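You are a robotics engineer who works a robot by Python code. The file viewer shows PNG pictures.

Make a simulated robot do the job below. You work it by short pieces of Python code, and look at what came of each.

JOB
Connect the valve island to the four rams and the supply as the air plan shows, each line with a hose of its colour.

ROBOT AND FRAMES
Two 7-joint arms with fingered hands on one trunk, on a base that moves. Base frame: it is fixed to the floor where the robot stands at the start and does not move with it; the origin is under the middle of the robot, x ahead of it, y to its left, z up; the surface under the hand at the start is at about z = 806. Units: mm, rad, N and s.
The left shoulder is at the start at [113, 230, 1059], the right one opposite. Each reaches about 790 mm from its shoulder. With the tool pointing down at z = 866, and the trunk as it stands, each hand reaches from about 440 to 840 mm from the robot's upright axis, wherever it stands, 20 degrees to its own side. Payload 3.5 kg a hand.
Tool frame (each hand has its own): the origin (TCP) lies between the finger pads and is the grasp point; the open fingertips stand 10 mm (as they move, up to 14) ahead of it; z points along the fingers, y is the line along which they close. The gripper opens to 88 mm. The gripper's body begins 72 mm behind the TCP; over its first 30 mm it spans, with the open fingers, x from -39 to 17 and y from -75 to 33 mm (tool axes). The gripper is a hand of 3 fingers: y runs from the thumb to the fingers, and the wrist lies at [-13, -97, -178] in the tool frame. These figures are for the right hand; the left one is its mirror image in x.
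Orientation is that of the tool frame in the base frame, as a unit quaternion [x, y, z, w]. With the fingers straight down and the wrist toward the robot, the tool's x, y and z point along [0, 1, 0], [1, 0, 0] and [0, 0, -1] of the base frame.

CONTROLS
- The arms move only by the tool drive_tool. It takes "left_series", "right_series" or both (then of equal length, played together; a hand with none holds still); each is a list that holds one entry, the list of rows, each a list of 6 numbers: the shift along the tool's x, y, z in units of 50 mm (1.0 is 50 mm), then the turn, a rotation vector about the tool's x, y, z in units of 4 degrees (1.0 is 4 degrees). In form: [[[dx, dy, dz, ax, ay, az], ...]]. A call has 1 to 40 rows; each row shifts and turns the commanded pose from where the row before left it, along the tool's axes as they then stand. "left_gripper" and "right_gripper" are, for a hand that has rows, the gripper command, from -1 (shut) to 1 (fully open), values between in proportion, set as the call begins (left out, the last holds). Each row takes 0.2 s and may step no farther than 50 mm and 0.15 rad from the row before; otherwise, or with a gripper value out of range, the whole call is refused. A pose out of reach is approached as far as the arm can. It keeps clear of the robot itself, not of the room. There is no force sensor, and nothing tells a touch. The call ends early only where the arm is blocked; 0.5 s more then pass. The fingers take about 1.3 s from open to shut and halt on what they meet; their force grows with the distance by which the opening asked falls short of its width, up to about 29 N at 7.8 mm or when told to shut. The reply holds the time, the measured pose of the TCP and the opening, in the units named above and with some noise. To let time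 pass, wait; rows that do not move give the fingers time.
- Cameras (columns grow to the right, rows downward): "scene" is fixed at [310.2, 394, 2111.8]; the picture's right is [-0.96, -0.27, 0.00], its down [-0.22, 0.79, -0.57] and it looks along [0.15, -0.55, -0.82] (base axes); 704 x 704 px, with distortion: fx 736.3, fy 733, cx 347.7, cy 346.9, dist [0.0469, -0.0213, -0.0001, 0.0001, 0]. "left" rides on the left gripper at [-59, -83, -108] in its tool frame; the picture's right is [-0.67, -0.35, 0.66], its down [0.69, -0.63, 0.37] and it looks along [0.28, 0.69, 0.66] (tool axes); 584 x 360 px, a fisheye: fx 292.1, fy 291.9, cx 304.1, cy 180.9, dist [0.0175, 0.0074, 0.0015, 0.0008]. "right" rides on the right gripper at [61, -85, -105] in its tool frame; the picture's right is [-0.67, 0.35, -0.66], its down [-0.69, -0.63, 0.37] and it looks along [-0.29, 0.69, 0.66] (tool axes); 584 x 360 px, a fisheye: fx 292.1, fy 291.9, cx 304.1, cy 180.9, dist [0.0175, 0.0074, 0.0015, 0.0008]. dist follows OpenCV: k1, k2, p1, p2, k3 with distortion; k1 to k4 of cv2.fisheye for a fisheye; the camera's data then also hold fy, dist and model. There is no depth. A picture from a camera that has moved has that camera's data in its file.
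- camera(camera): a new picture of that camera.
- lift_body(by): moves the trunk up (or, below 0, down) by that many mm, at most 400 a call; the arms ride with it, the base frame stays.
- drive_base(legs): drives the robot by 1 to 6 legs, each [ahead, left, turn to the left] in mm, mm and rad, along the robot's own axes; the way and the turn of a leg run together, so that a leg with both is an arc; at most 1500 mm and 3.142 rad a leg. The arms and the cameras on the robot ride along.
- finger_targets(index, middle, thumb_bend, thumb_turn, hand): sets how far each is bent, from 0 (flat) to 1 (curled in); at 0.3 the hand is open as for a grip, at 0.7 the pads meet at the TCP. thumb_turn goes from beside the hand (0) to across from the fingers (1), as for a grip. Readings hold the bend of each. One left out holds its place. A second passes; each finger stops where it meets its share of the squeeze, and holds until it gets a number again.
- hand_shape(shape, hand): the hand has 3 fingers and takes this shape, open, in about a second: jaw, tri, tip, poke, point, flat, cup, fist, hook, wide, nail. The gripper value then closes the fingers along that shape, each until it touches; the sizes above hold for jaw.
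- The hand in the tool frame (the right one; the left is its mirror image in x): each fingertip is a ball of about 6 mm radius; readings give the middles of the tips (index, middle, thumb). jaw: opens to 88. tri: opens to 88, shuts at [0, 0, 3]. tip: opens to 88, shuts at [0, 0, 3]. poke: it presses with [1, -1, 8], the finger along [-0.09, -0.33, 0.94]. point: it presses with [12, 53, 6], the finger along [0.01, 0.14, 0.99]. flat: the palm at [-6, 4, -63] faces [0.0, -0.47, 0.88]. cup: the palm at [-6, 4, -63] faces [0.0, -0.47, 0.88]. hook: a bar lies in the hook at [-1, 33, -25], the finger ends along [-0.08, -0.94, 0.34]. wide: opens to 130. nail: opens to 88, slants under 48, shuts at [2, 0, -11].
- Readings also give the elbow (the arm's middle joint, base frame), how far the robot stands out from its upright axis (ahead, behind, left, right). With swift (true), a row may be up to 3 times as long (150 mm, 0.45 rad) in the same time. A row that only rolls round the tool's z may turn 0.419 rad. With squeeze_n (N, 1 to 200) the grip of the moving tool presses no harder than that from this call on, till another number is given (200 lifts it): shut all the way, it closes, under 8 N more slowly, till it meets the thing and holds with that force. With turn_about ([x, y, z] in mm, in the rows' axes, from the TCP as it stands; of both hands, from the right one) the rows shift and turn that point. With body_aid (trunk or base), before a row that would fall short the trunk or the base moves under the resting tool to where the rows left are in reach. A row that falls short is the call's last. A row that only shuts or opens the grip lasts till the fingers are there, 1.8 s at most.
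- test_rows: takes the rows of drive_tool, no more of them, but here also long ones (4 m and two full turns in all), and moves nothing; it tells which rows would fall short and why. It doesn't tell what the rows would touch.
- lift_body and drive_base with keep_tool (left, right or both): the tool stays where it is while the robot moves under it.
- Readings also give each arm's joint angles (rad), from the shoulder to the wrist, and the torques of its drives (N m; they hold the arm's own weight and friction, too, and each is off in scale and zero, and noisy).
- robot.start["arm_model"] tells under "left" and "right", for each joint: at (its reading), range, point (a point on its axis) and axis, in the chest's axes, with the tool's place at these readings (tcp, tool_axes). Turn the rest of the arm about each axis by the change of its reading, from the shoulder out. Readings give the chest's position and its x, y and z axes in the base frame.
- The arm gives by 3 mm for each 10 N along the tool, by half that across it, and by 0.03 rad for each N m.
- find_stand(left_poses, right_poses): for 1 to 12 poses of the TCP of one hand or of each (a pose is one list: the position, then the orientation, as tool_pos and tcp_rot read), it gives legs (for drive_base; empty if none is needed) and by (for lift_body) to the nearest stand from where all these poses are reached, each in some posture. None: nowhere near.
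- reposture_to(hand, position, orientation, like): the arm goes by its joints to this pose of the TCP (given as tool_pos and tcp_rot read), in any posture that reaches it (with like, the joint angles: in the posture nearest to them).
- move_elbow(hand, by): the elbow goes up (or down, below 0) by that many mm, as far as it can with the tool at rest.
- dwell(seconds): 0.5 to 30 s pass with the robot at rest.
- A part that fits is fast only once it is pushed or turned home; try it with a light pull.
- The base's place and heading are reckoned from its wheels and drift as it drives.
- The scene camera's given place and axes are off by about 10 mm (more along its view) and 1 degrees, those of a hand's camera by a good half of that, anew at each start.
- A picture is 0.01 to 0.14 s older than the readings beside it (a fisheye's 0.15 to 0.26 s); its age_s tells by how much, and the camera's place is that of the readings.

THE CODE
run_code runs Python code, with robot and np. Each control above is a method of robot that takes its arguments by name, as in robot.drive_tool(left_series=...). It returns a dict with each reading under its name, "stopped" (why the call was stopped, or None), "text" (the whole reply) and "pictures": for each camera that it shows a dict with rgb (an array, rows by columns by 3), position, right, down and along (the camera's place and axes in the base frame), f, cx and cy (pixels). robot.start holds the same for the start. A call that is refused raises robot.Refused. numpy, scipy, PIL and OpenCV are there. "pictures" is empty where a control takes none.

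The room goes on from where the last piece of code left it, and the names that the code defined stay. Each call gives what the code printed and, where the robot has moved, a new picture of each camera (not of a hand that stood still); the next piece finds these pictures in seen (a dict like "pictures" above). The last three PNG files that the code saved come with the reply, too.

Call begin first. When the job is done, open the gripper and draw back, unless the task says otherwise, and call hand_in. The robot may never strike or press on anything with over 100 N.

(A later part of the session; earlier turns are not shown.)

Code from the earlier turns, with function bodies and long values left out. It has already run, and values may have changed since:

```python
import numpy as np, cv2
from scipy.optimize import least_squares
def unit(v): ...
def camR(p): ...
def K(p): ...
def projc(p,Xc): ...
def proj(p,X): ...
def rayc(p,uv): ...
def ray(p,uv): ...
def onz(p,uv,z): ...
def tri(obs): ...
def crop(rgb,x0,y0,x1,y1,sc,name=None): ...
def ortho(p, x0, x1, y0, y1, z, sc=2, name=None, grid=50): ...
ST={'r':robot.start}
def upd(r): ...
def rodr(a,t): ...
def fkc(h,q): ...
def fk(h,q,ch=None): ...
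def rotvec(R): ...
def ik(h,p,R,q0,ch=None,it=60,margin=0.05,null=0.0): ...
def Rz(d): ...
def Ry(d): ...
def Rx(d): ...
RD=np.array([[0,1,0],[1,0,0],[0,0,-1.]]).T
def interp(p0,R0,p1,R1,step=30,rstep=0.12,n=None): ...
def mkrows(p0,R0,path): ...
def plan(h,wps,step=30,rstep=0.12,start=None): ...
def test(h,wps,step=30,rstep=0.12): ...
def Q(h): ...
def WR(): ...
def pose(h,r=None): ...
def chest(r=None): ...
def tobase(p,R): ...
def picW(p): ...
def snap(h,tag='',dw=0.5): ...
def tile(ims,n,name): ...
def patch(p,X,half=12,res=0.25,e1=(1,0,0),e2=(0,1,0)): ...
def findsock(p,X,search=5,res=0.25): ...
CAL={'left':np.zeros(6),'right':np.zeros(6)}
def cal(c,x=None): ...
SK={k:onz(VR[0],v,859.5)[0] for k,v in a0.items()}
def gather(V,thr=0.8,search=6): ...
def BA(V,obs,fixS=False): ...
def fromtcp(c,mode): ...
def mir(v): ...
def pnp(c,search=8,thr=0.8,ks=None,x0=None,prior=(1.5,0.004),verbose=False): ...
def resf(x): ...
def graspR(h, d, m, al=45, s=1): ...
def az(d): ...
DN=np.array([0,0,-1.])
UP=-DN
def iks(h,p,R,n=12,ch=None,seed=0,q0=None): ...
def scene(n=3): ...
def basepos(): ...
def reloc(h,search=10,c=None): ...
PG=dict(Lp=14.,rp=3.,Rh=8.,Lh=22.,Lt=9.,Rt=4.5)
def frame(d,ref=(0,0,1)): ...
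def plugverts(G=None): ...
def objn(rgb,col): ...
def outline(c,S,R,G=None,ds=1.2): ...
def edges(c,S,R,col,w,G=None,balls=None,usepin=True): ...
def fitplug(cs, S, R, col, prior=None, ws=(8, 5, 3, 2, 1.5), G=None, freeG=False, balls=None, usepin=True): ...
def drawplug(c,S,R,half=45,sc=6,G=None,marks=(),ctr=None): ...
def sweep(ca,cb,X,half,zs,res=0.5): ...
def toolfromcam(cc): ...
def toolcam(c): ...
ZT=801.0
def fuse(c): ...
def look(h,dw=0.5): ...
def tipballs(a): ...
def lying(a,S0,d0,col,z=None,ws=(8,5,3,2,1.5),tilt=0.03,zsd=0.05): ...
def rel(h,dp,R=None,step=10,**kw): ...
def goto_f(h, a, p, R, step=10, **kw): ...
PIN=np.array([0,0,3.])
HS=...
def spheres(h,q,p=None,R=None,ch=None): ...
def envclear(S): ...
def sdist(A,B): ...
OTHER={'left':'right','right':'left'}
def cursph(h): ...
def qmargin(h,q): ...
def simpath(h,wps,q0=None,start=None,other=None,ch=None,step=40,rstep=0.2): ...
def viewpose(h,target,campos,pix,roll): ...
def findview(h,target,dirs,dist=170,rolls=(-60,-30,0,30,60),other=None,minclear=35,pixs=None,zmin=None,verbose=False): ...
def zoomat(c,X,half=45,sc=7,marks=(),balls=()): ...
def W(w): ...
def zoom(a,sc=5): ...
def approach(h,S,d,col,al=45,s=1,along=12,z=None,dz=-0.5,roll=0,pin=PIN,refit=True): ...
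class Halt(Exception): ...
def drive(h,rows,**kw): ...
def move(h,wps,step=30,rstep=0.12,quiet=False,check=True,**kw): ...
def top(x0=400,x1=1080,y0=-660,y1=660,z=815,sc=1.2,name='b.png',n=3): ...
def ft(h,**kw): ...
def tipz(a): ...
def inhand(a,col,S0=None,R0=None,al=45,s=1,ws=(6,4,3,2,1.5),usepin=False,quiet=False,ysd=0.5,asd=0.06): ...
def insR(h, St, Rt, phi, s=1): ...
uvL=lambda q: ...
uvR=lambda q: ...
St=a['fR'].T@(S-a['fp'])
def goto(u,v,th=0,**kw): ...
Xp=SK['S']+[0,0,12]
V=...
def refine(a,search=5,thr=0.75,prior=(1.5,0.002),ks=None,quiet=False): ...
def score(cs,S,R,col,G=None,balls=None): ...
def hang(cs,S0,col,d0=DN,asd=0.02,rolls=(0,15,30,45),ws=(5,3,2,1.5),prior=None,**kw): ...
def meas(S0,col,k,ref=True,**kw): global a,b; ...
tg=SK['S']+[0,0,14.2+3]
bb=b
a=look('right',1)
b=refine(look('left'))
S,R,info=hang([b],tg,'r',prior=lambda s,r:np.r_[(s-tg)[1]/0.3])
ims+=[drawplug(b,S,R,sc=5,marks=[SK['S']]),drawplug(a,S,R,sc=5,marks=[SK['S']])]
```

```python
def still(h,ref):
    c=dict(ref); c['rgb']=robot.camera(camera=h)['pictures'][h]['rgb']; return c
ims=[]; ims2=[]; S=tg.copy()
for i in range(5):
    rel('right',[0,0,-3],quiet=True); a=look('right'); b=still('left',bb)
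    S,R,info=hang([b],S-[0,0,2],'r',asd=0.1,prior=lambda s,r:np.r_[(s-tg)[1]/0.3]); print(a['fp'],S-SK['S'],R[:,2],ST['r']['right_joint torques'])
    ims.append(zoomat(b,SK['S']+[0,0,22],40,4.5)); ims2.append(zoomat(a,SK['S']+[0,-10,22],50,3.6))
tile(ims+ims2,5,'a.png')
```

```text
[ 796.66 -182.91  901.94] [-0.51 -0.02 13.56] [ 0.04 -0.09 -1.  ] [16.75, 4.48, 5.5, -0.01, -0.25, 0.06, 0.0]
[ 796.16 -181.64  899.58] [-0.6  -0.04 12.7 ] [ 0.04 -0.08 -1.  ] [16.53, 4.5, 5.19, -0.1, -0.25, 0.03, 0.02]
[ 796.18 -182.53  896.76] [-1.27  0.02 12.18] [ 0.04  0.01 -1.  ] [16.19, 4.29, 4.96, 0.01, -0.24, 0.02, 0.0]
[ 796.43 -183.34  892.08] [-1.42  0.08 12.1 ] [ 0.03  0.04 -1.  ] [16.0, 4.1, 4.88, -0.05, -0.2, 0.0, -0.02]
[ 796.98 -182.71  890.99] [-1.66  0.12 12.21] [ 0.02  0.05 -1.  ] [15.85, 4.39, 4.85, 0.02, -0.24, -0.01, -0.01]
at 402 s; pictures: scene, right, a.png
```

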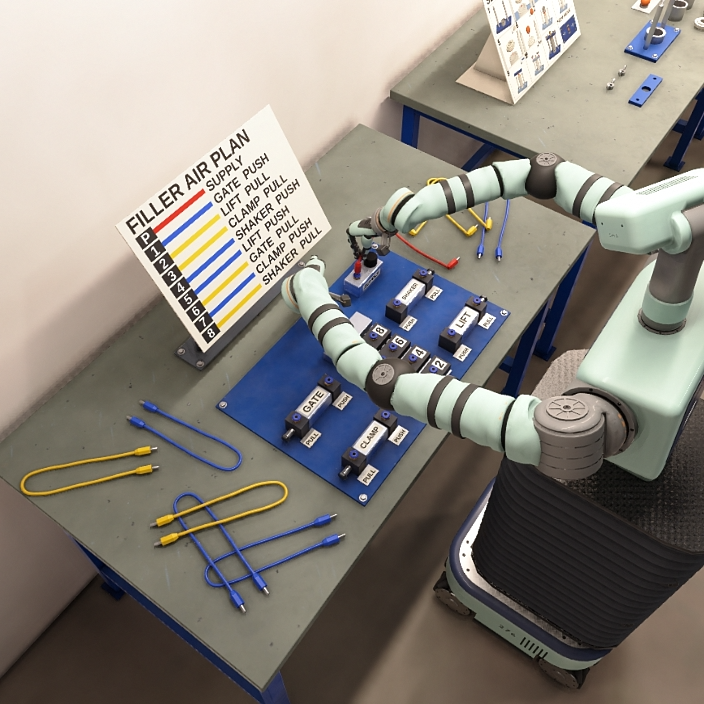

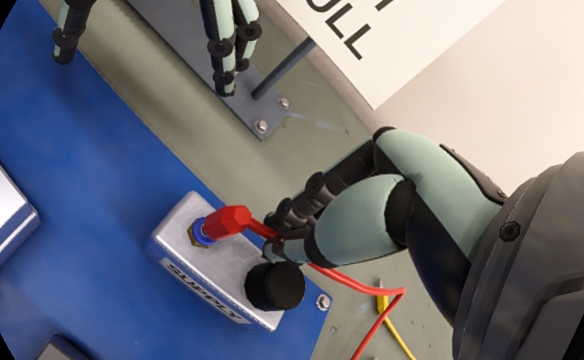

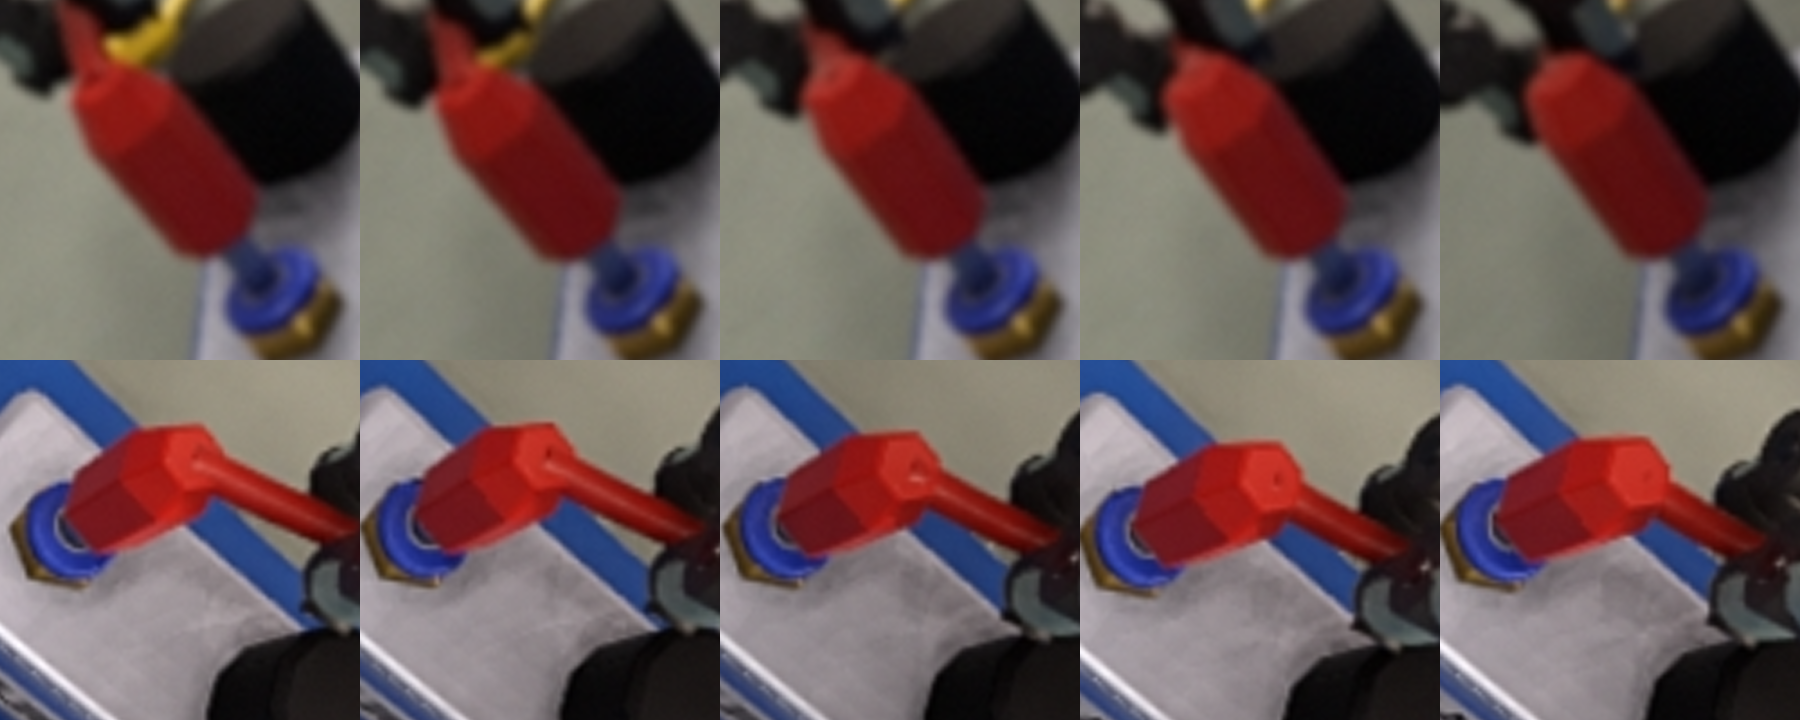

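```python
rel('right',[0,0,10],step=3); a=look('right'); b=still('left',bb)
S,R,info=hang([b],S,'r',asd=0.1,prior=lambda s,r:np.r_[(s-tg)[1]/0.3]); print(a['fp'],S-SK['S'],R[:,2])
O=cursph('right'); O[0,:3]=a['fp']+a['fR']@[0,8,0]; O[1,:3]=a['fp']+a['fR']@[0,-8,0]; O[:2,3]=12
res=[]
for s_ in [1,-1]:
  for al in [40,50,60]:
    for ph in range(-150,61,15):
        Rg=graspR('left',DN,az(ph),al,s_); pg=S+[0,0,12]-Rg@PIN
        q,e,er=ik('left',pg,Rg,Q('left'),it=40,null=0.2)
        if e>2 or er>0.01: continue
        Sp=spheres('left',q,pg,Rg); res.append((round(sdist(Sp[2:],O)),round(sdist(Sp[:2],O)),round(envclear(Sp[2:]).min()),s_,al,ph,round(qmargin('left',q),2)))
res.sort(reverse=True); print(*res[:14],sep='\n')
tile([zoomat(b,SK['S']+[0,0,22],40,6),zoomat(a,SK['S']+[0,-10,22],50,4.8)],2,'a.png')
```

```text
right at [ 795.87 -183.43  901.  ] err [-0.55 -1.69 -0.1 ] rot 0.0 w 0.0 margin 1.03
[ 796.43 -183.38  900.95] [-2.71 -0.02 15.29] [ 0.03 -0.05 -1.  ]
(7, 6, 11, 1, 40, -30, 0.62)
(0, 6, 13, 1, 50, -30, 0.56)
(-10, 9, 8, -1, 40, -105, 0.68)
(-10, 2, 9, 1, 40, -15, 0.78)
(-13, 11, 13, -1, 40, -45, 0.27)
(-14, 16, 11, -1, 40, -60, 0.46)
(-17, 1, 13, 1, 60, -15, 0.59)
(-18, -2, 8, 1, 40, 30, 0.64)
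(-19, 6, 14, -1, 40, -30, 0.12)
(-19, 2, 11, 1, 50, -15, 0.7)
(-20, 16, 12, -1, 50, -60, 0.51)
(-20, 2, 8, 1, 40, 45, 0.49)
(-21, -2, 8, 1, 40, 0, 0.82)
(-22, -3, 8, 1, 40, 15, 0.75)
at 404 s; pictures: scene, right, a.png
```

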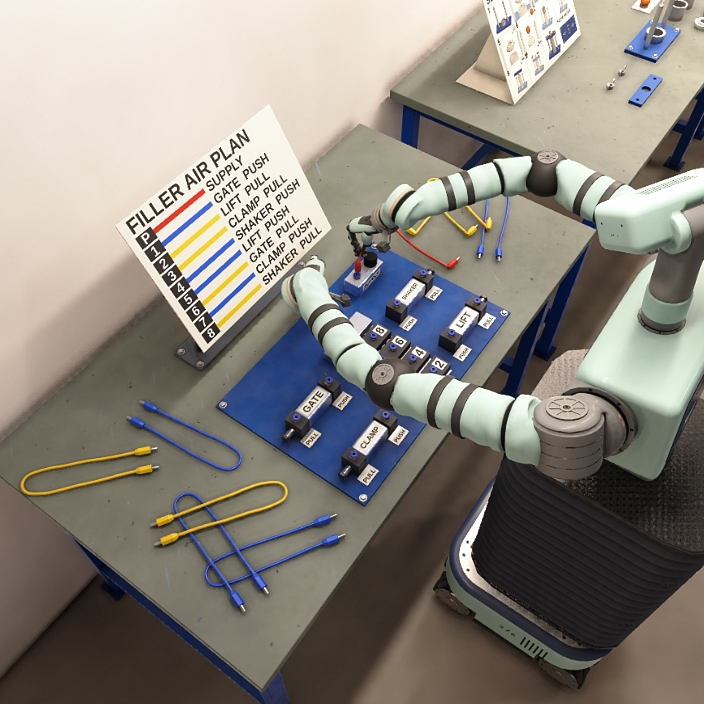

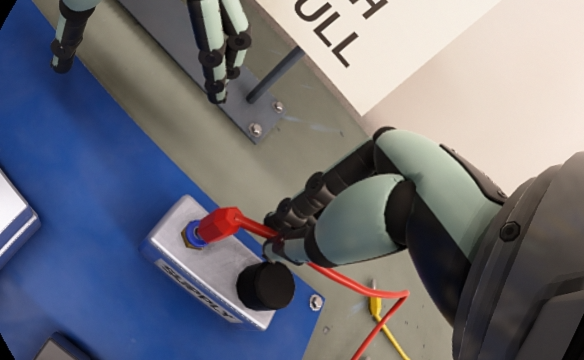

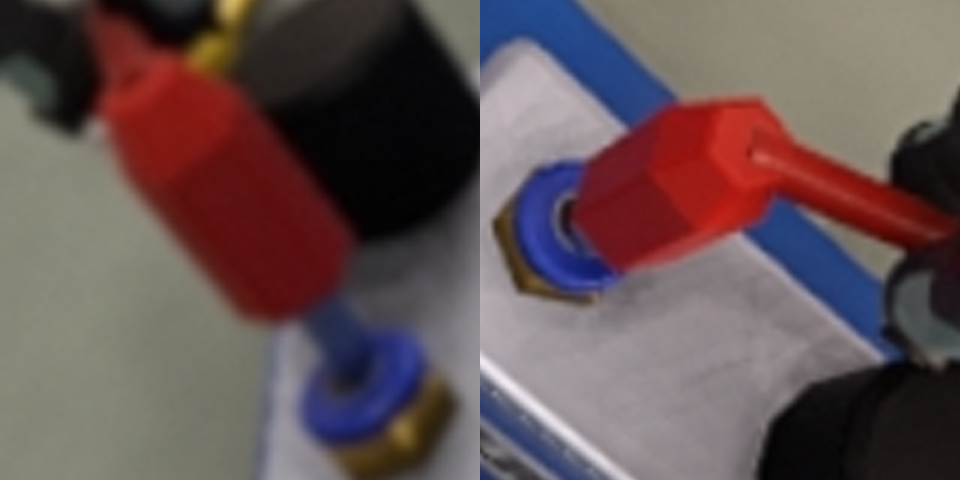

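```python
def handsph(h,p,R,op=20):
    L=HS[:,:3]*([1,1,1] if h=='right' else [-1,1,1]); L=L.copy(); L[0,1]=op; L[1,1]=-op
    return np.c_[L@R.T+p,HS[:,3]]
# pure hand-hand geometry; plug top at origin, I fingertips 17 below
def search(hI,stub,sH):
    hH=OTHER[hI]; out=[]
    for alI,sI in [(90,1),(75,1),(75,-1),(60,1),(60,-1)]:
        Y=az(0); sx=1 if hI=='right' else -1
        RI=Rx((90-alI)*sI*sx*-1)@RD
        SI=handsph(hI,np.array([0,0,-17.])-RI@PIN,RI)
        for ha in [55,70,90,110,125,-55,-70,-90,-110,-125]:
            for roll in range(-90,91,15):
                for pit in [-15,0,15,30]:
                    d=-az(ha)*np.cos(np.radians(pit))+UP*np.sin(np.radians(pit))
                    m=rodr(d,np.radians(roll))@unit(DN-d*(DN@d))
                    RH=graspR(hH,d,m,0,sH); pH=-d*stub-RH@PIN
                    SH_=handsph(hH,pH,RH,8)
                    out.append((round(sdist(SI[2:],SH_)),round(sdist(SI[:2],SH_)),alI,sI,ha,roll,pit,(RH@[-13*(1 if hH=='right' else -1),-97,-178]+pH).round()))
    out.sort(key=lambda x:-x[0]); return out
for sH in [1,-1]:
    o=search('right',50,sH); print(sH)
    for al in [90,75]:
        print(*[x for x in o if x[2]==al and x[7][0]<30 and x[7][1]>0][:8],sep='\n')
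```

```text
1
(39, 27, 90, 1, 90, 60, 30, array([-205.,   58.,  -26.]))
(38, 25, 90, 1, 90, 75, 30, array([-200.,   31.,  -72.]))
(36, 24, 90, 1, 90, 90, 30, array([-181.,    6., -116.]))
(35, 31, 90, 1, 90, 60, 15, array([-205.,   63.,  -10.]))
(33, 23, 90, 1, 70, 90, 30, array([-168.,   68., -116.]))
(33, 28, 90, 1, 90, 75, 15, array([-200.,   49.,  -62.]))
(32, 24, 90, 1, 70, 75, 30, array([-177.,   98.,  -72.]))
(31, 25, 90, 1, 70, 60, 30, array([-173.,  125.,  -26.]))
(45, 27, 75, -1, 90, 60, 30, array([-205.,   58.,  -26.]))
(45, 25, 75, -1, 90, 75, 30, array([-200.,   31.,  -72.]))
(45, 24, 75, -1, 90, 90, 30, array([-181.,    6., -116.]))
(43, 27, 75, -1, 90, 45, 30, array([-197.,   84.,   20.]))
(43, 29, 75, -1, 90, 75, 15, array([-200.,   49.,  -62.]))
(42, 31, 75, -1, 90, 60, 15, array([-205.,   63.,  -10.]))
(42, 24, 75, -1, 110, -45, 30, array([  4., 164., 139.]))
(41, 27, 75, -1, 90, 90, 15, array([-181.,   36., -110.]))
-1
(30, 24, 90, 1, -90, -90, 30, array([-181.,   16., -103.]))
(27, 17, 90, 1, 110, 90, 30, array([-198.,   14.,   66.]))
(26, 18, 90, 1, 55, 90, 30, array([-102.,  170.,   66.]))
(25, 21, 90, 1, -110, -60, 30, array([-205.,   37.,  -13.]))
(24, 20, 90, 1, 55, 60, 30, array([-20., 160., 133.]))
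(24, 21, 90, 1, -110, -75, 30, array([-191.,   60.,  -59.]))
(23, 19, 90, 1, 55, 45, 30, array([ 26., 141., 152.]))
(23, 21, 90, 1, -110, -45, 30, array([-206.,    9.,   33.]))
(40, 24, 75, 1, -90, -90, 30, array([-181.,   16., -103.]))
(38, 23, 75, -1, 70, 90, 30, array([-143.,  138.,   66.]))
(35, 24, 75, -1, 70, 45, 30, array([-11., 143., 152.]))
(34, 21, 75, 1, -110, -45, 30, array([-206.,    9.,   33.]))
(33, 21, 75, 1, -110, -60, 30, array([-205.,   37.,  -13.]))
(33, 27, 75, -1, 70, 30, 15, array([ 24.,  86., 189.]))
(32, 24, 75, -1, 90, 30, 30, array([ -6., 135., 159.]))
(31, 20, 75, 1, -110, -90, 30, array([-164.,   77., -103.]))
at 404 s; pictures: none, as the robot has not moved
```

```python
rel('right',[0,-10,45],step=10)
rel('left',[-30,60,80],step=30); move('left',[([620,150,1020],Rz(-20)@RD),([560,330,1020],RD)],step=45)
Rh=graspR('right',az(85),DN,0)
move('right',[([770,-330,930],Rh),([735,-365,870],Rh)],step=20); a=look('right',1); im1=a['rgb']
move('right',[([735,-365,846],Rh),([734,-380,838],Rh),([733,-395,825],Rh),([732,-402,813],Rh)],step=6)
drive('right',[[0]*6],grip=W(25),squeeze_n=200); rel('right',[0,0,50],step=15); a=look('right')
tile([im1,a['rgb']],2,'a.png'); crop(scene()['rgb'],330,150,560,330,5,'b.png');
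```

```text
right at [ 795.93 -193.97  943.6 ] err [-0.19 -0.73 -2.7 ] rot 0.0 w 0.0 margin 1.09
left at [788.72   2.66 960.2 ] err [ 0.18  1.26 -0.3 ] rot 0.1 w 86.0 margin 0.86
left at [ 560.7  330.6 1019.8] err [ 0.7  0.6 -0.2] rot 0.2 w 86.0 margin 0.36
right at [ 733.82 -366.67  868.5 ] err [-1.18 -1.67 -1.5 ] rot 0.2 w 0.0 margin 0.94
right at [ 732.78 -401.6   814.  ] err [0.78 0.4  1.  ] rot 0.2 w 0.0 margin 1.05
right at [ 734.1  -403.14  862.8 ] err [ 1.16 -1.7  -1.4 ] rot 0.0 w 25.7 margin 0.97
at 421 s; pictures: scene, right, left, a.png, b.png
```

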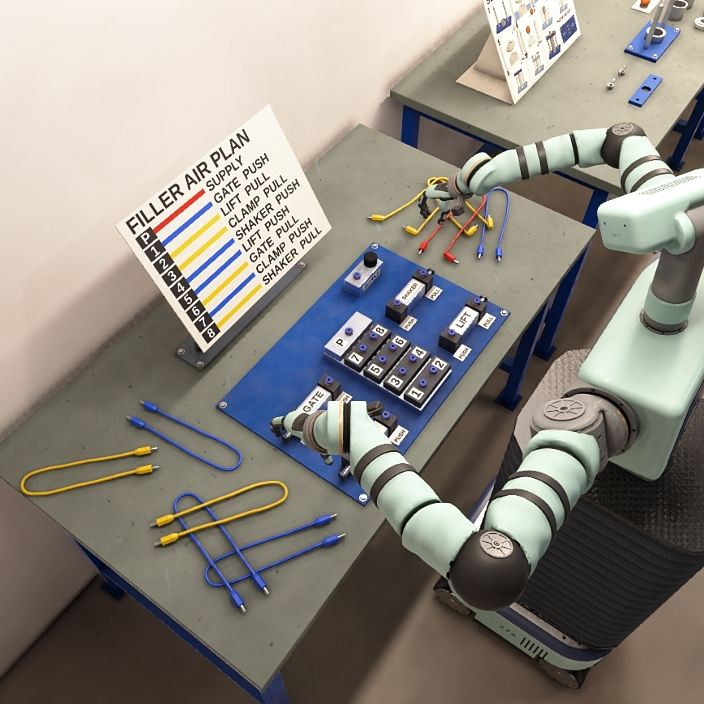

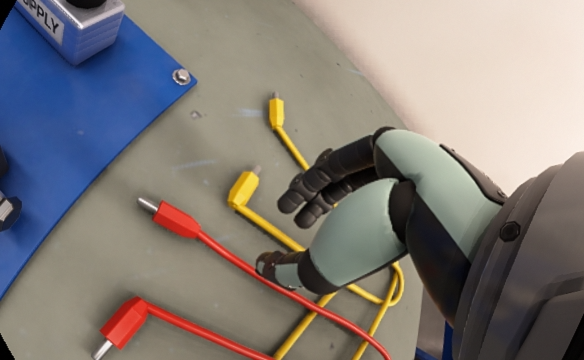

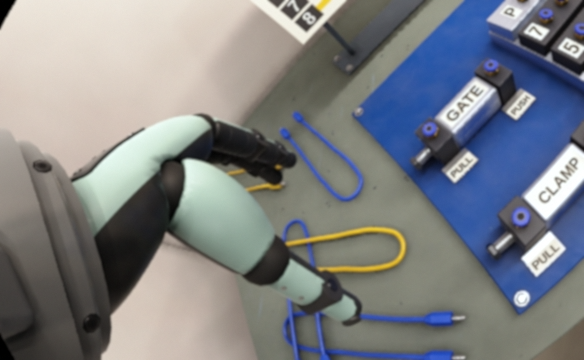

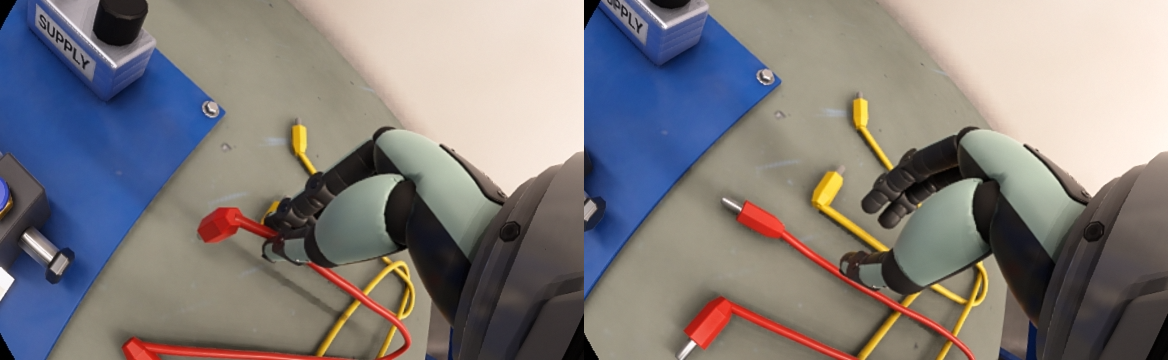

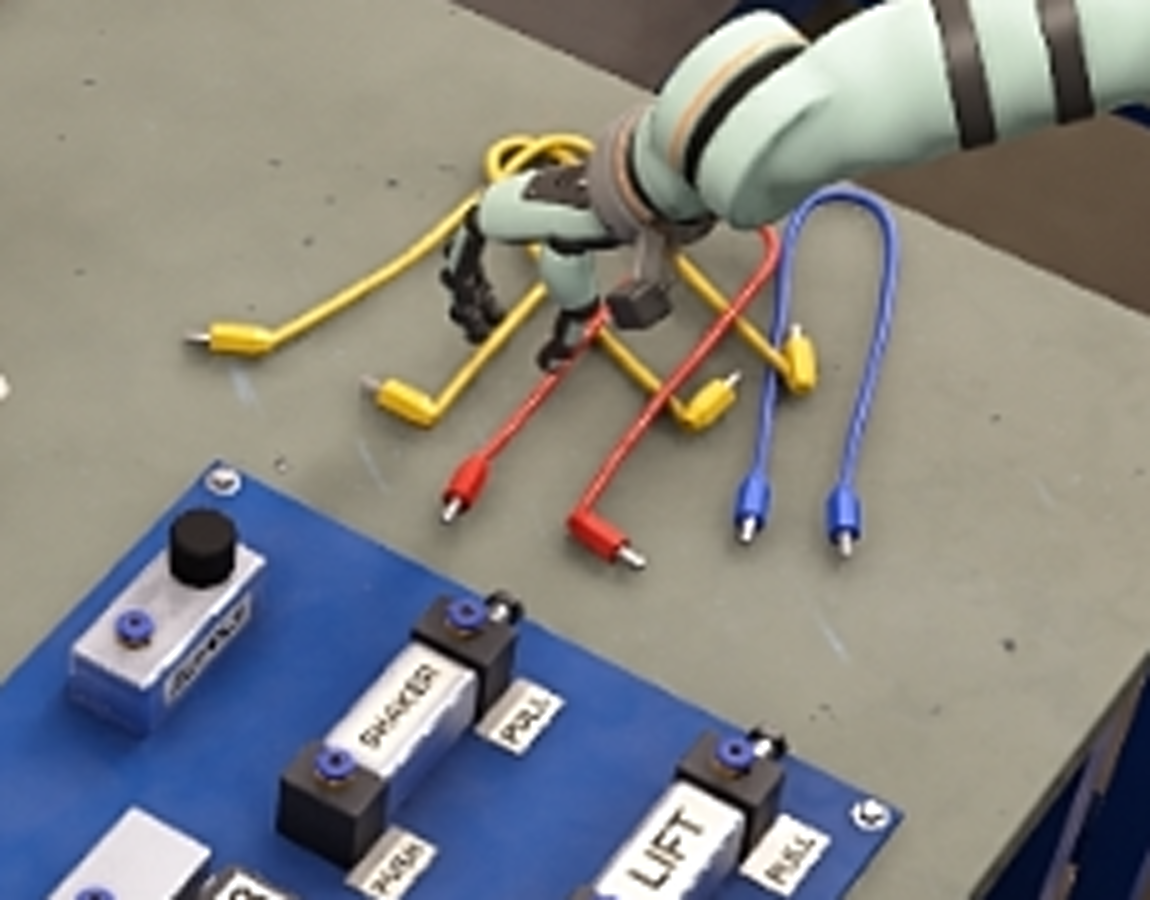

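```python
S0=onz(a,[(160,212),(198,233)],808.1); S,R,info=lying(a,S0[0],S0[0]-S0[1],'r'); print(S,R[:,2],info['rms'])
drive('right',[[0]*6],grip=W(23))
a,S=approach('right',S,R[:,2],'r',along=14,dz=1,roll=-12,pin=np.array([-3.5,0,2.7]))
print(tipz(a),ST['r']['right_joint torques']); ims=[zoom(a)]
dz=806.3-tipz(a).min(); rel('right',[0,0,min(dz,0)]); a=look('right'); print(tipz(a),ST['r']['right_joint torques'])
drive('right',[[0]*6],grip=W(9),squeeze_n=200); a=look('right'); print(ST['r']['right_grip_width'],a['tips'].ravel(),tipz(a)); ims.append(zoom(a))
rel('right',[0,0,20],step=5); a=look('right'); w=ST['r']['right_grip_width']; print(w,a['tips'].ravel()); ims.append(zoom(a))
St,Rt,info=inhand(a,'r')
if info['n'][0]>20:
    rel('right',[0,20,110],step=20)
    for i in range(4):
        a=look('right',0.5 if i==0 else 9); print(ST['r']['clock'],a['tips'].ravel()); St,Rt,info=inhand(a,'r',St,Rt)
        if i!=1: ims.append(zoom(a))
tile(ims,3,'a.png')
```

```text
[ 724.74 -342.53  808.1 ] [-0.17  0.99  0.  ] 0.10636229698571134
refit [-0.55  0.23  0.  ] 0.5538579353845363 0.16 [40]
approach err [ 1.08 -0.39  1.  ] tips [  6.9  17.2   2.8  -0.1 -18.3   1.9]
[819.86 809.79 808.14] [11.76, 8.65, 4.66, 2.09, 0.28, 0.1, -0.01]
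right at [ 724.29 -355.91  812.7 ] err [-1.71  0.01  0.94] rot 0.0 w 24.0 margin 0.39
[818.7  808.63 807.56] [10.69, 7.74, 3.51, 1.89, -0.01, -0.01, -0.09]
10.9 [ 6.9  7.   1.7 -8.  11.5  2.5  2.4 -8.2  1. ] [817.83 807.93 811.99]
right at [ 726.64 -354.18  832.  ] err [-0.13  2.08 -1.5 ] rot 0.3 w 8.5 margin 0.41
8.4 [  6.9  10.5   2.9  -7.1  11.5   3.8   0.7 -11.1   4.1]
inhand tip [16.74  0.2  23.95] al 44.9 yaw 0.0 roll 0 along -14.0 off 0.1 rms 0.00 [0] w 8.4
at 433 s; pictures: scene, right, a.png
```

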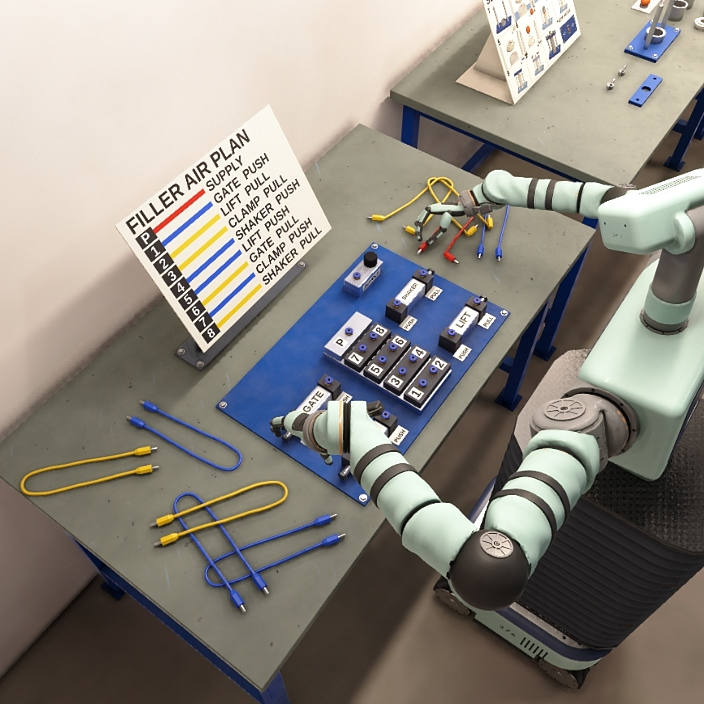

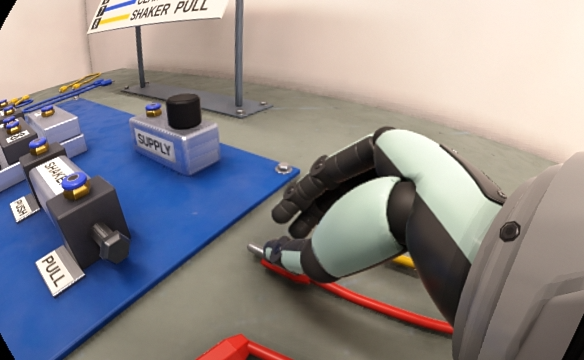

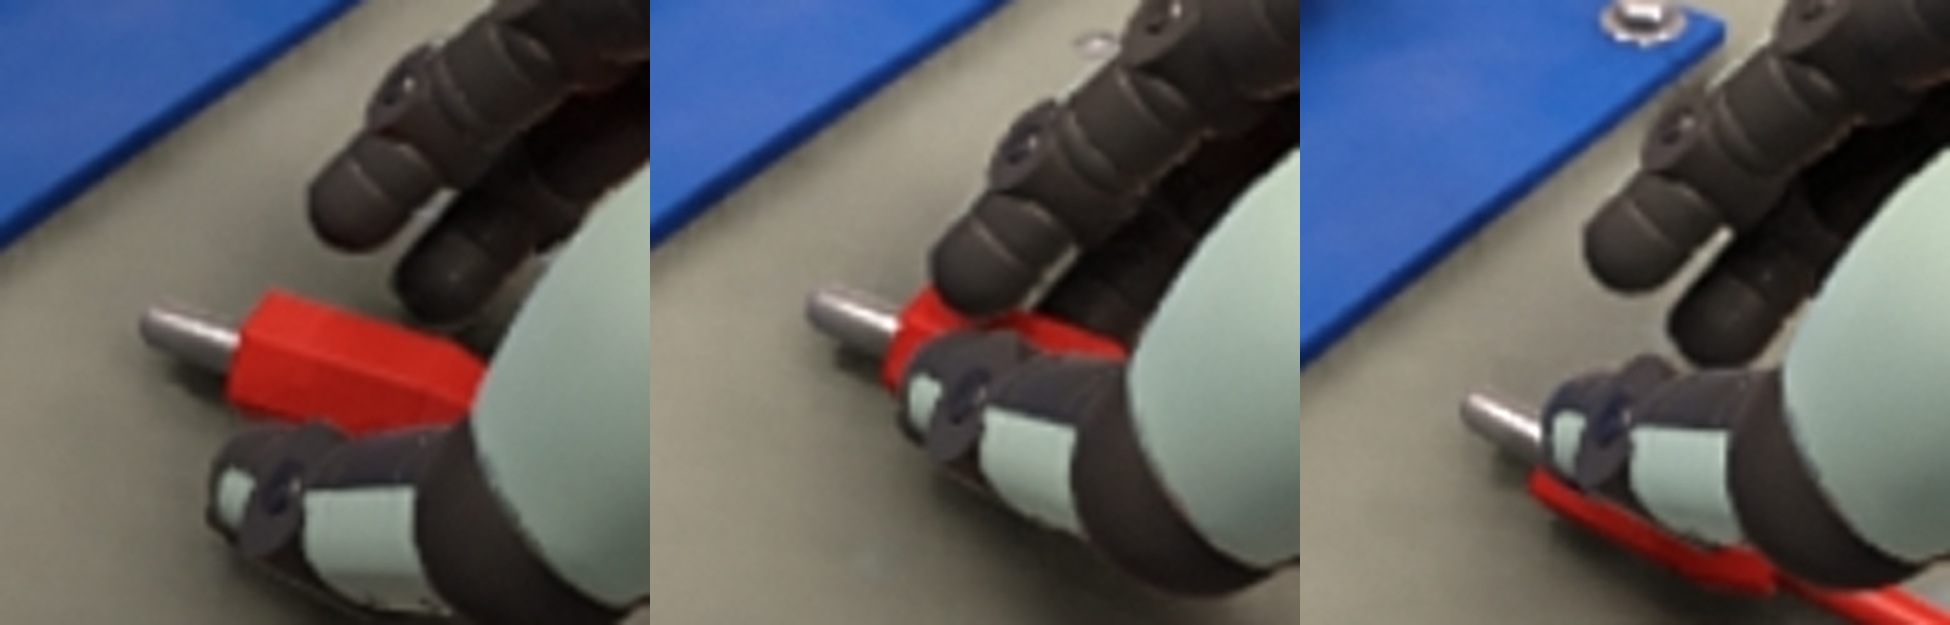

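```python
lib14=r'''
def hosefit(a,P0,d,col,L=16,Wd=10,res=0.5):
    d=unit([d[0],d[1],0]); n=np.cross(UP,d)
    im,g,ok=patch(a,P0,max(L,Wd),res,d,n); o=objn(im,col); ts=[];ys=[];ws=[]
    jm=np.abs(g)<=Wd
    for i in np.where(np.abs(g)<=L)[0]:
        v=o[i]; pk=np.argmax(v*jm*np.exp(-0.5*(g/(Wd*1.2))**2)); base=np.percentile(v,20)
        if v[pk]-base<25 or not ok[i,pk]: continue
        th=0.5*(v[pk]+base); l=pk; r=pk
        while l>0 and v[l-1]>th: l-=1
        while r<len(v)-1 and v[r+1]>th: r+=1
        w=(r-l+1)*res
        if 3<w<9: ts.append(g[i]); ys.append(0.5*(g[l]+g[r])); ws.append(w)
    if len(ts)<12: return None
    ts=np.array(ts); ys=np.array(ys)
    r=least_squares(lambda x:np.r_[x[0]+x[1]*ts-ys,x[1]*3],[np.median(ys),0],loss='cauchy',f_scale=0.4)
    return np.asarray(P0,float)+n*r.x[0],unit(d+n*r.x[1]),len(ts),float(np.median(ws))
def hosepick(h,P0,d,col,zs=None,s=1,op=16,lift=40,zh=None):
    # P0: hose centre (3D), zs: height of the surface under the fingers
    zs=ZT+0.4 if zs is None else zs; P0=np.array(P0,float); d=unit([d[0],d[1],0]); Rh=graspR(h,d,DN,0,s); ims=[]
    if ST['r'][h+'_shape']!='tri': upd(robot.hand_shape(shape='tri',hand=h))
    p,R=pose(h); zz=max(p[2],P0[2]+90)
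    move(h,[(np.r_[P0[:2]-30*s*d[:2],zz],Rh),(P0-30*s*d+[0,0,55],Rh)],step=30,grip=W(op),squeeze_n=200,quiet=True)
    a=look(h); f=hosefit(a,P0,d,col); print('hosefit',None if f is None else (f[0]-P0,np.degrees(np.cross(d,f[1])[2]),f[2:])); ims.append(zoomat(a,P0,60,5,marks=[P0 if f is None else f[0]]))
    if f is None: tile(ims,1,'a.png'); raise Halt('no hose')
    P0,d=f[:2]; Rh=graspR(h,d,DN,0,s); zt=max(zs+6.0,P0[2]-2)
    pg=np.r_[P0[:2],zt]-Rh@PIN
    move(h,[(pg+[0,0,35],Rh),(pg+[0,0,14],Rh)],step=15,quiet=True); a=look(h)
    goto_f(h,a,pg+[0,0,4],Rh,step=4,quiet=True); a=look(h)
    goto_f(h,a,pg+[0,0,-0.5],Rh,step=3,quiet=True); a=look(h); print('tipz',tipz(a),'err',a['fp']-pg); ims.append(zoom(a))
    drive(h,[[0]*6],grip=-1,squeeze_n=8)
    rel(h,[0,0,lift],step=8,quiet=True); a=look(h); print('held',ST['r'][h+'_grip_width'],a['tips'].ravel()); ims.append(zoomat(a,a['fp']+s*20*d+[0,0,-10],70,4.4))
    tile(ims,3,'a.png'); return a
'''
open('lib14.py','w').write(lib14); exec(lib14)
drive('right',[[0]*6],grip=W(25)); rel('right',[0,-20,60],step=20)
a=hosepick('right',[737,-418,806],az(97),'r',lift=70)
```

```text
right at [ 725.76 -375.73  892.8 ] err [-0.93 -1.67  1.  ] rot 0.0 w 24.1 margin 0.40
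hosefit (array([-8.17, -1.  ,  0.  ]), np.float64(-4.726957065741729), (65, 6.0))
tipz [807.03 806.22 807.42] err [ 0.51 -0.75 -0.85]
held 0.0 [ 7.  -0.2  2.9 -7.1  5.7  6.2 -0.1 -2.2  3.1]
at 448 s; pictures: scene, right, a.png
```

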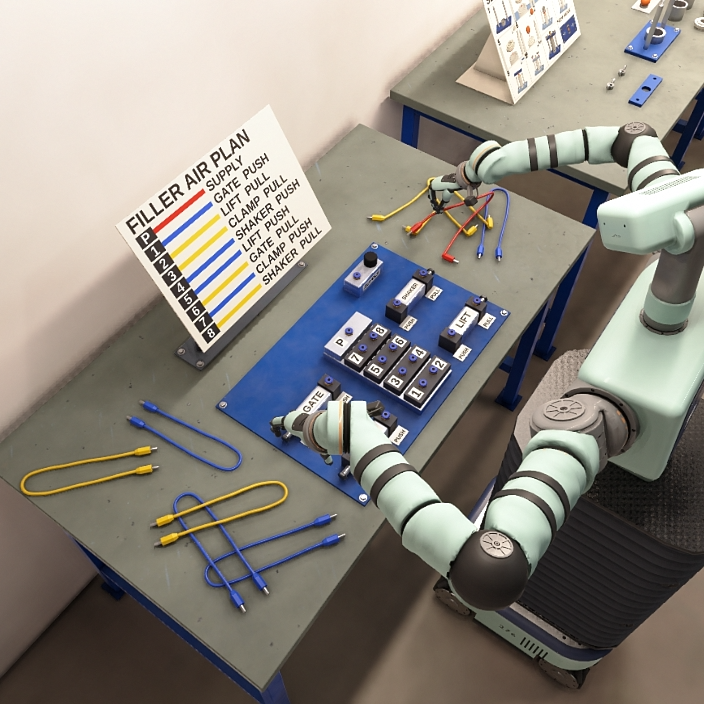

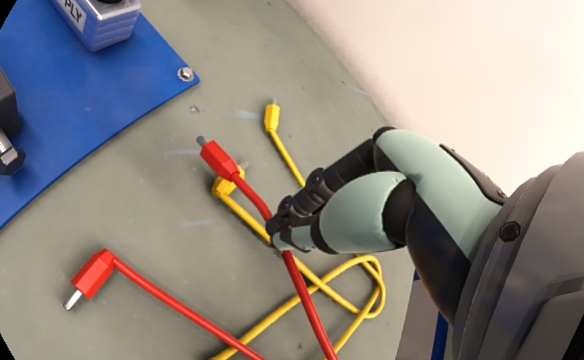

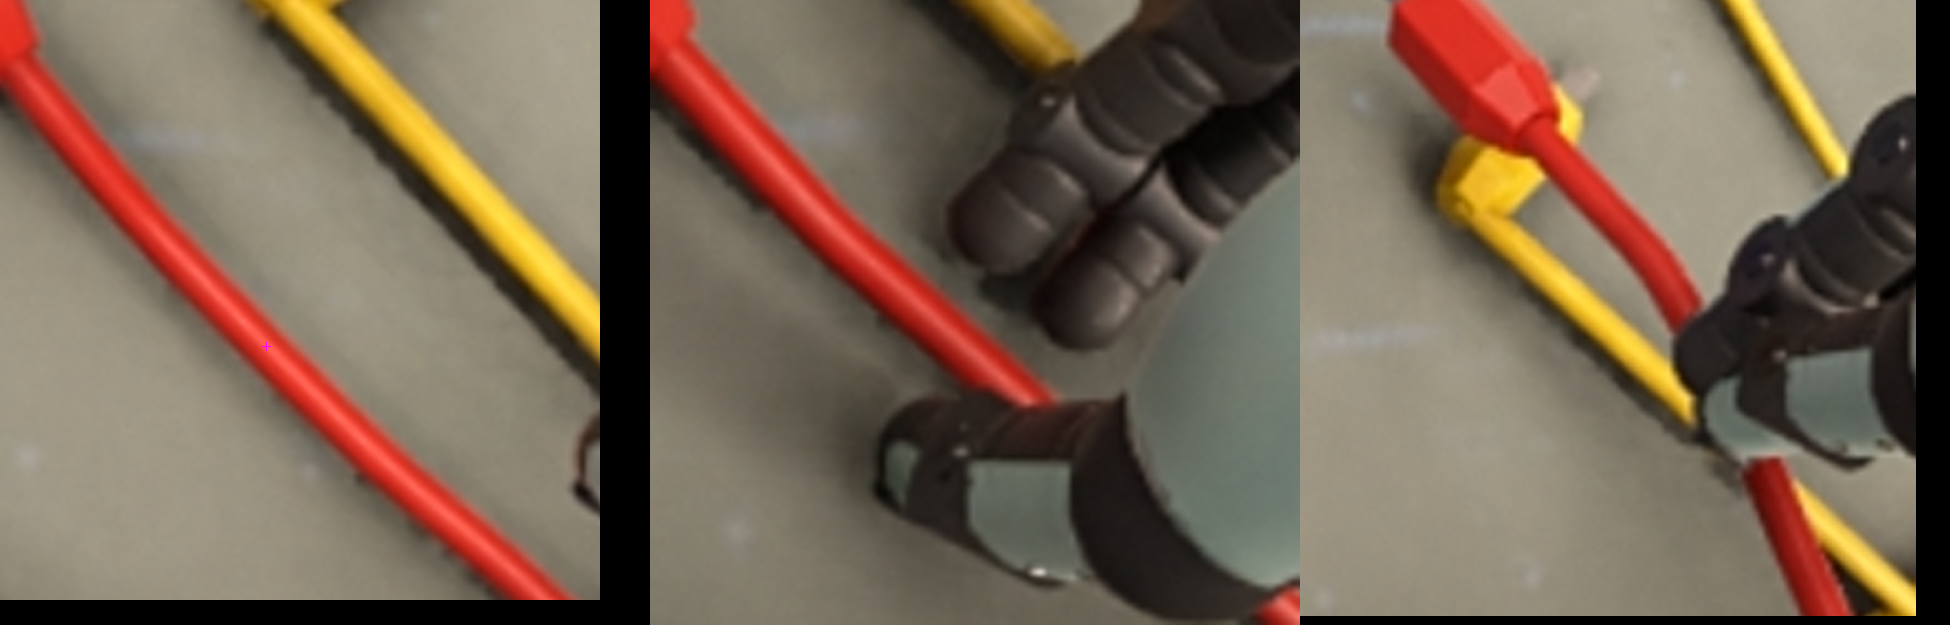

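```python
s1=scene(); rel('right',[-20,0,70],step=15); a=look('right',1); print(a['tips'].ravel())
tile([crop(s1['rgb'],380,130,520,290,5),crop(scene()['rgb'],380,130,520,290,5)],2,'b.png');
```

```text
right at [ 708.51 -417.84  950.4 ] err [0.2  1.63 1.3 ] rot 0.1 w 0.0 margin 0.81
[ 7.  -0.2  2.9 -7.1  5.7  6.2 -0.1 -2.2  3.1]
at 452 s; pictures: scene, right, b.png
```

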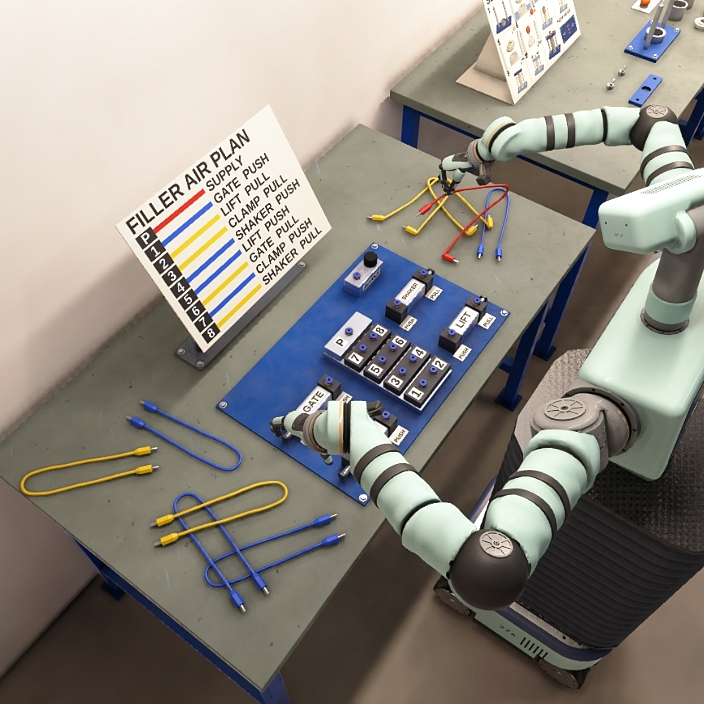

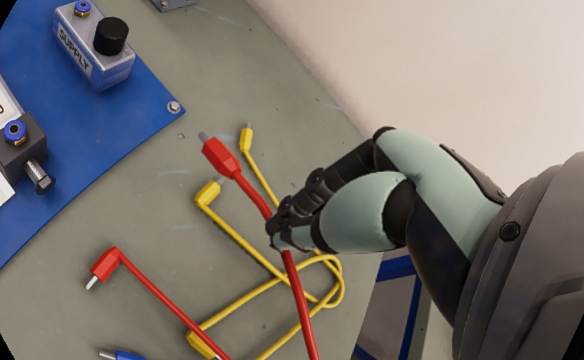

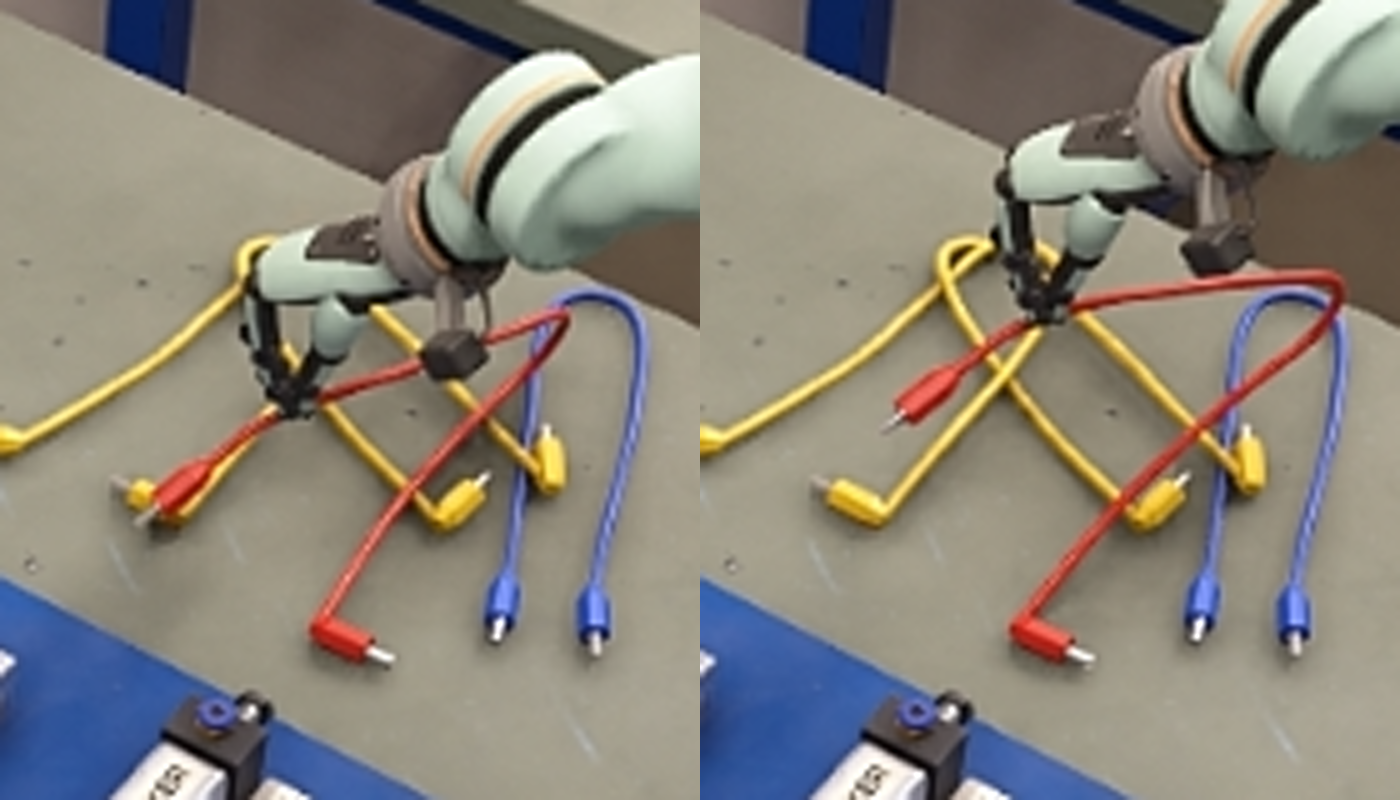

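```python
ims=[]
def zz(a): return crop(a['rgb'],150,100,330,280,3)
ims.append(zz(a)); a=look('right',8); ims.append(zz(a))
p,R=pose('right'); drive('right',mkrows(p,R,[(p+[0,0,25],R),(p,R),(p+[0,0,25],R),(p,R)])); a=look('right',1); ims.append(zz(a))
tile(ims,3,'a.png')
sc=scene(); crop(sc['rgb'],380,130,520,290,6,'b.png');
```

```text
at 462 s; pictures: scene, a.png, b.png
```

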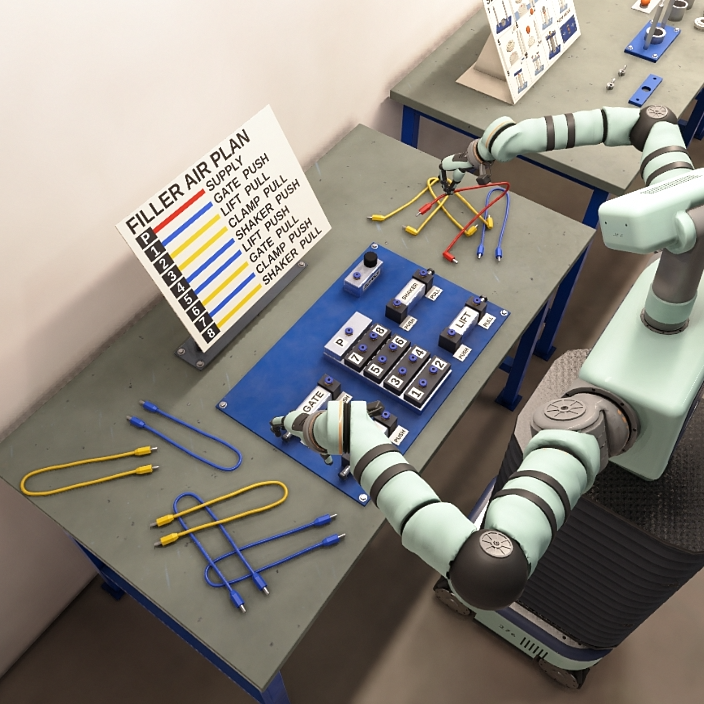

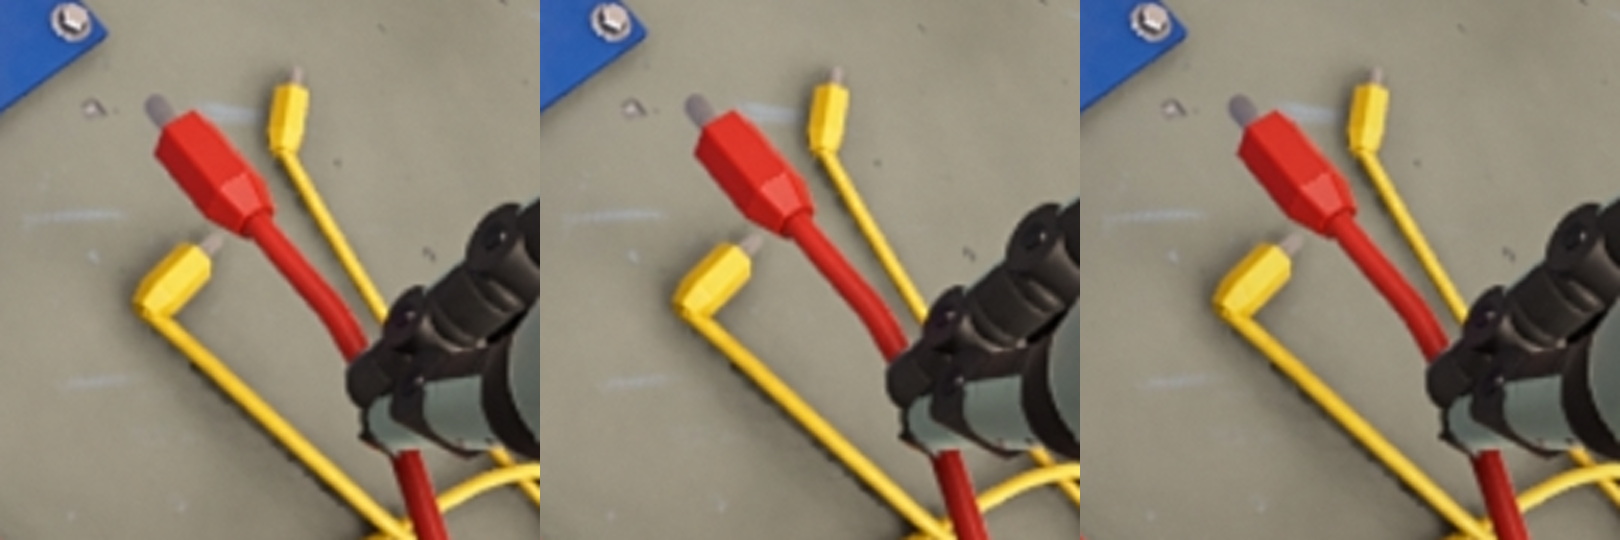

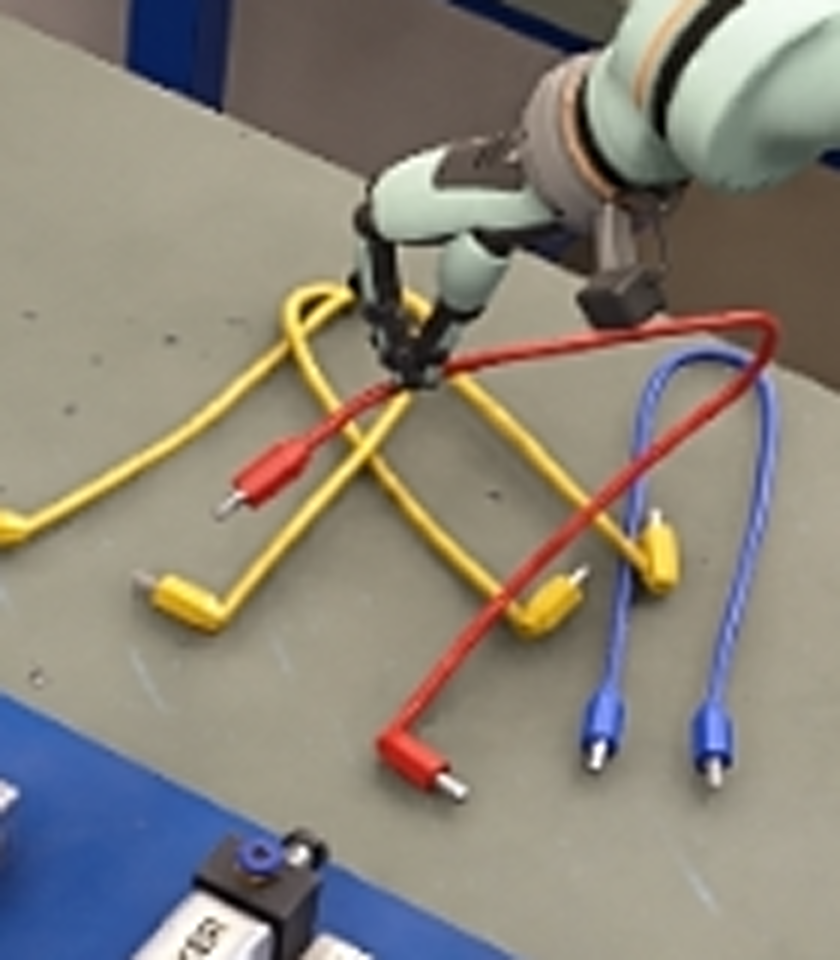

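```python
p,R=pose('right')
R2=Ry(-40)@R
wps=[([680,-380,1100],Ry(-20)@R),([660,-330,1260],R2),([650,-300,1360],Ry(-55)@R)]
print(simpath('right',wps))
ims=[]
for w in wps:
    move('right',[w],step=20); a=look('right',1.5); ims.append(crop(scene(1)['rgb'],340,20,600,320,2.4))
tile(ims,3,'b.png')
```

```text
{'err': 0.0, 'margin': 0.34, 'env': 188.1, 'other': 366.14, 'q': array([ 1.75,  1.45, -0.82,  2.14,  1.14, -1.48,  1.6 ])}
right at [ 680.72 -379.07 1099.4 ] err [ 0.72  0.93 -0.6 ] rot 0.5 w 0.0 margin 0.43
right at [ 658.94 -331.47 1261.8 ] err [-1.06 -1.47  1.8 ] rot 0.3 w 0.0 margin 0.33
right at [ 649.14 -299.81 1358.  ] err [-0.86  0.19 -2.  ] rot 0.4 w 0.0 margin 0.36
at 477 s; pictures: scene, right, b.png
```

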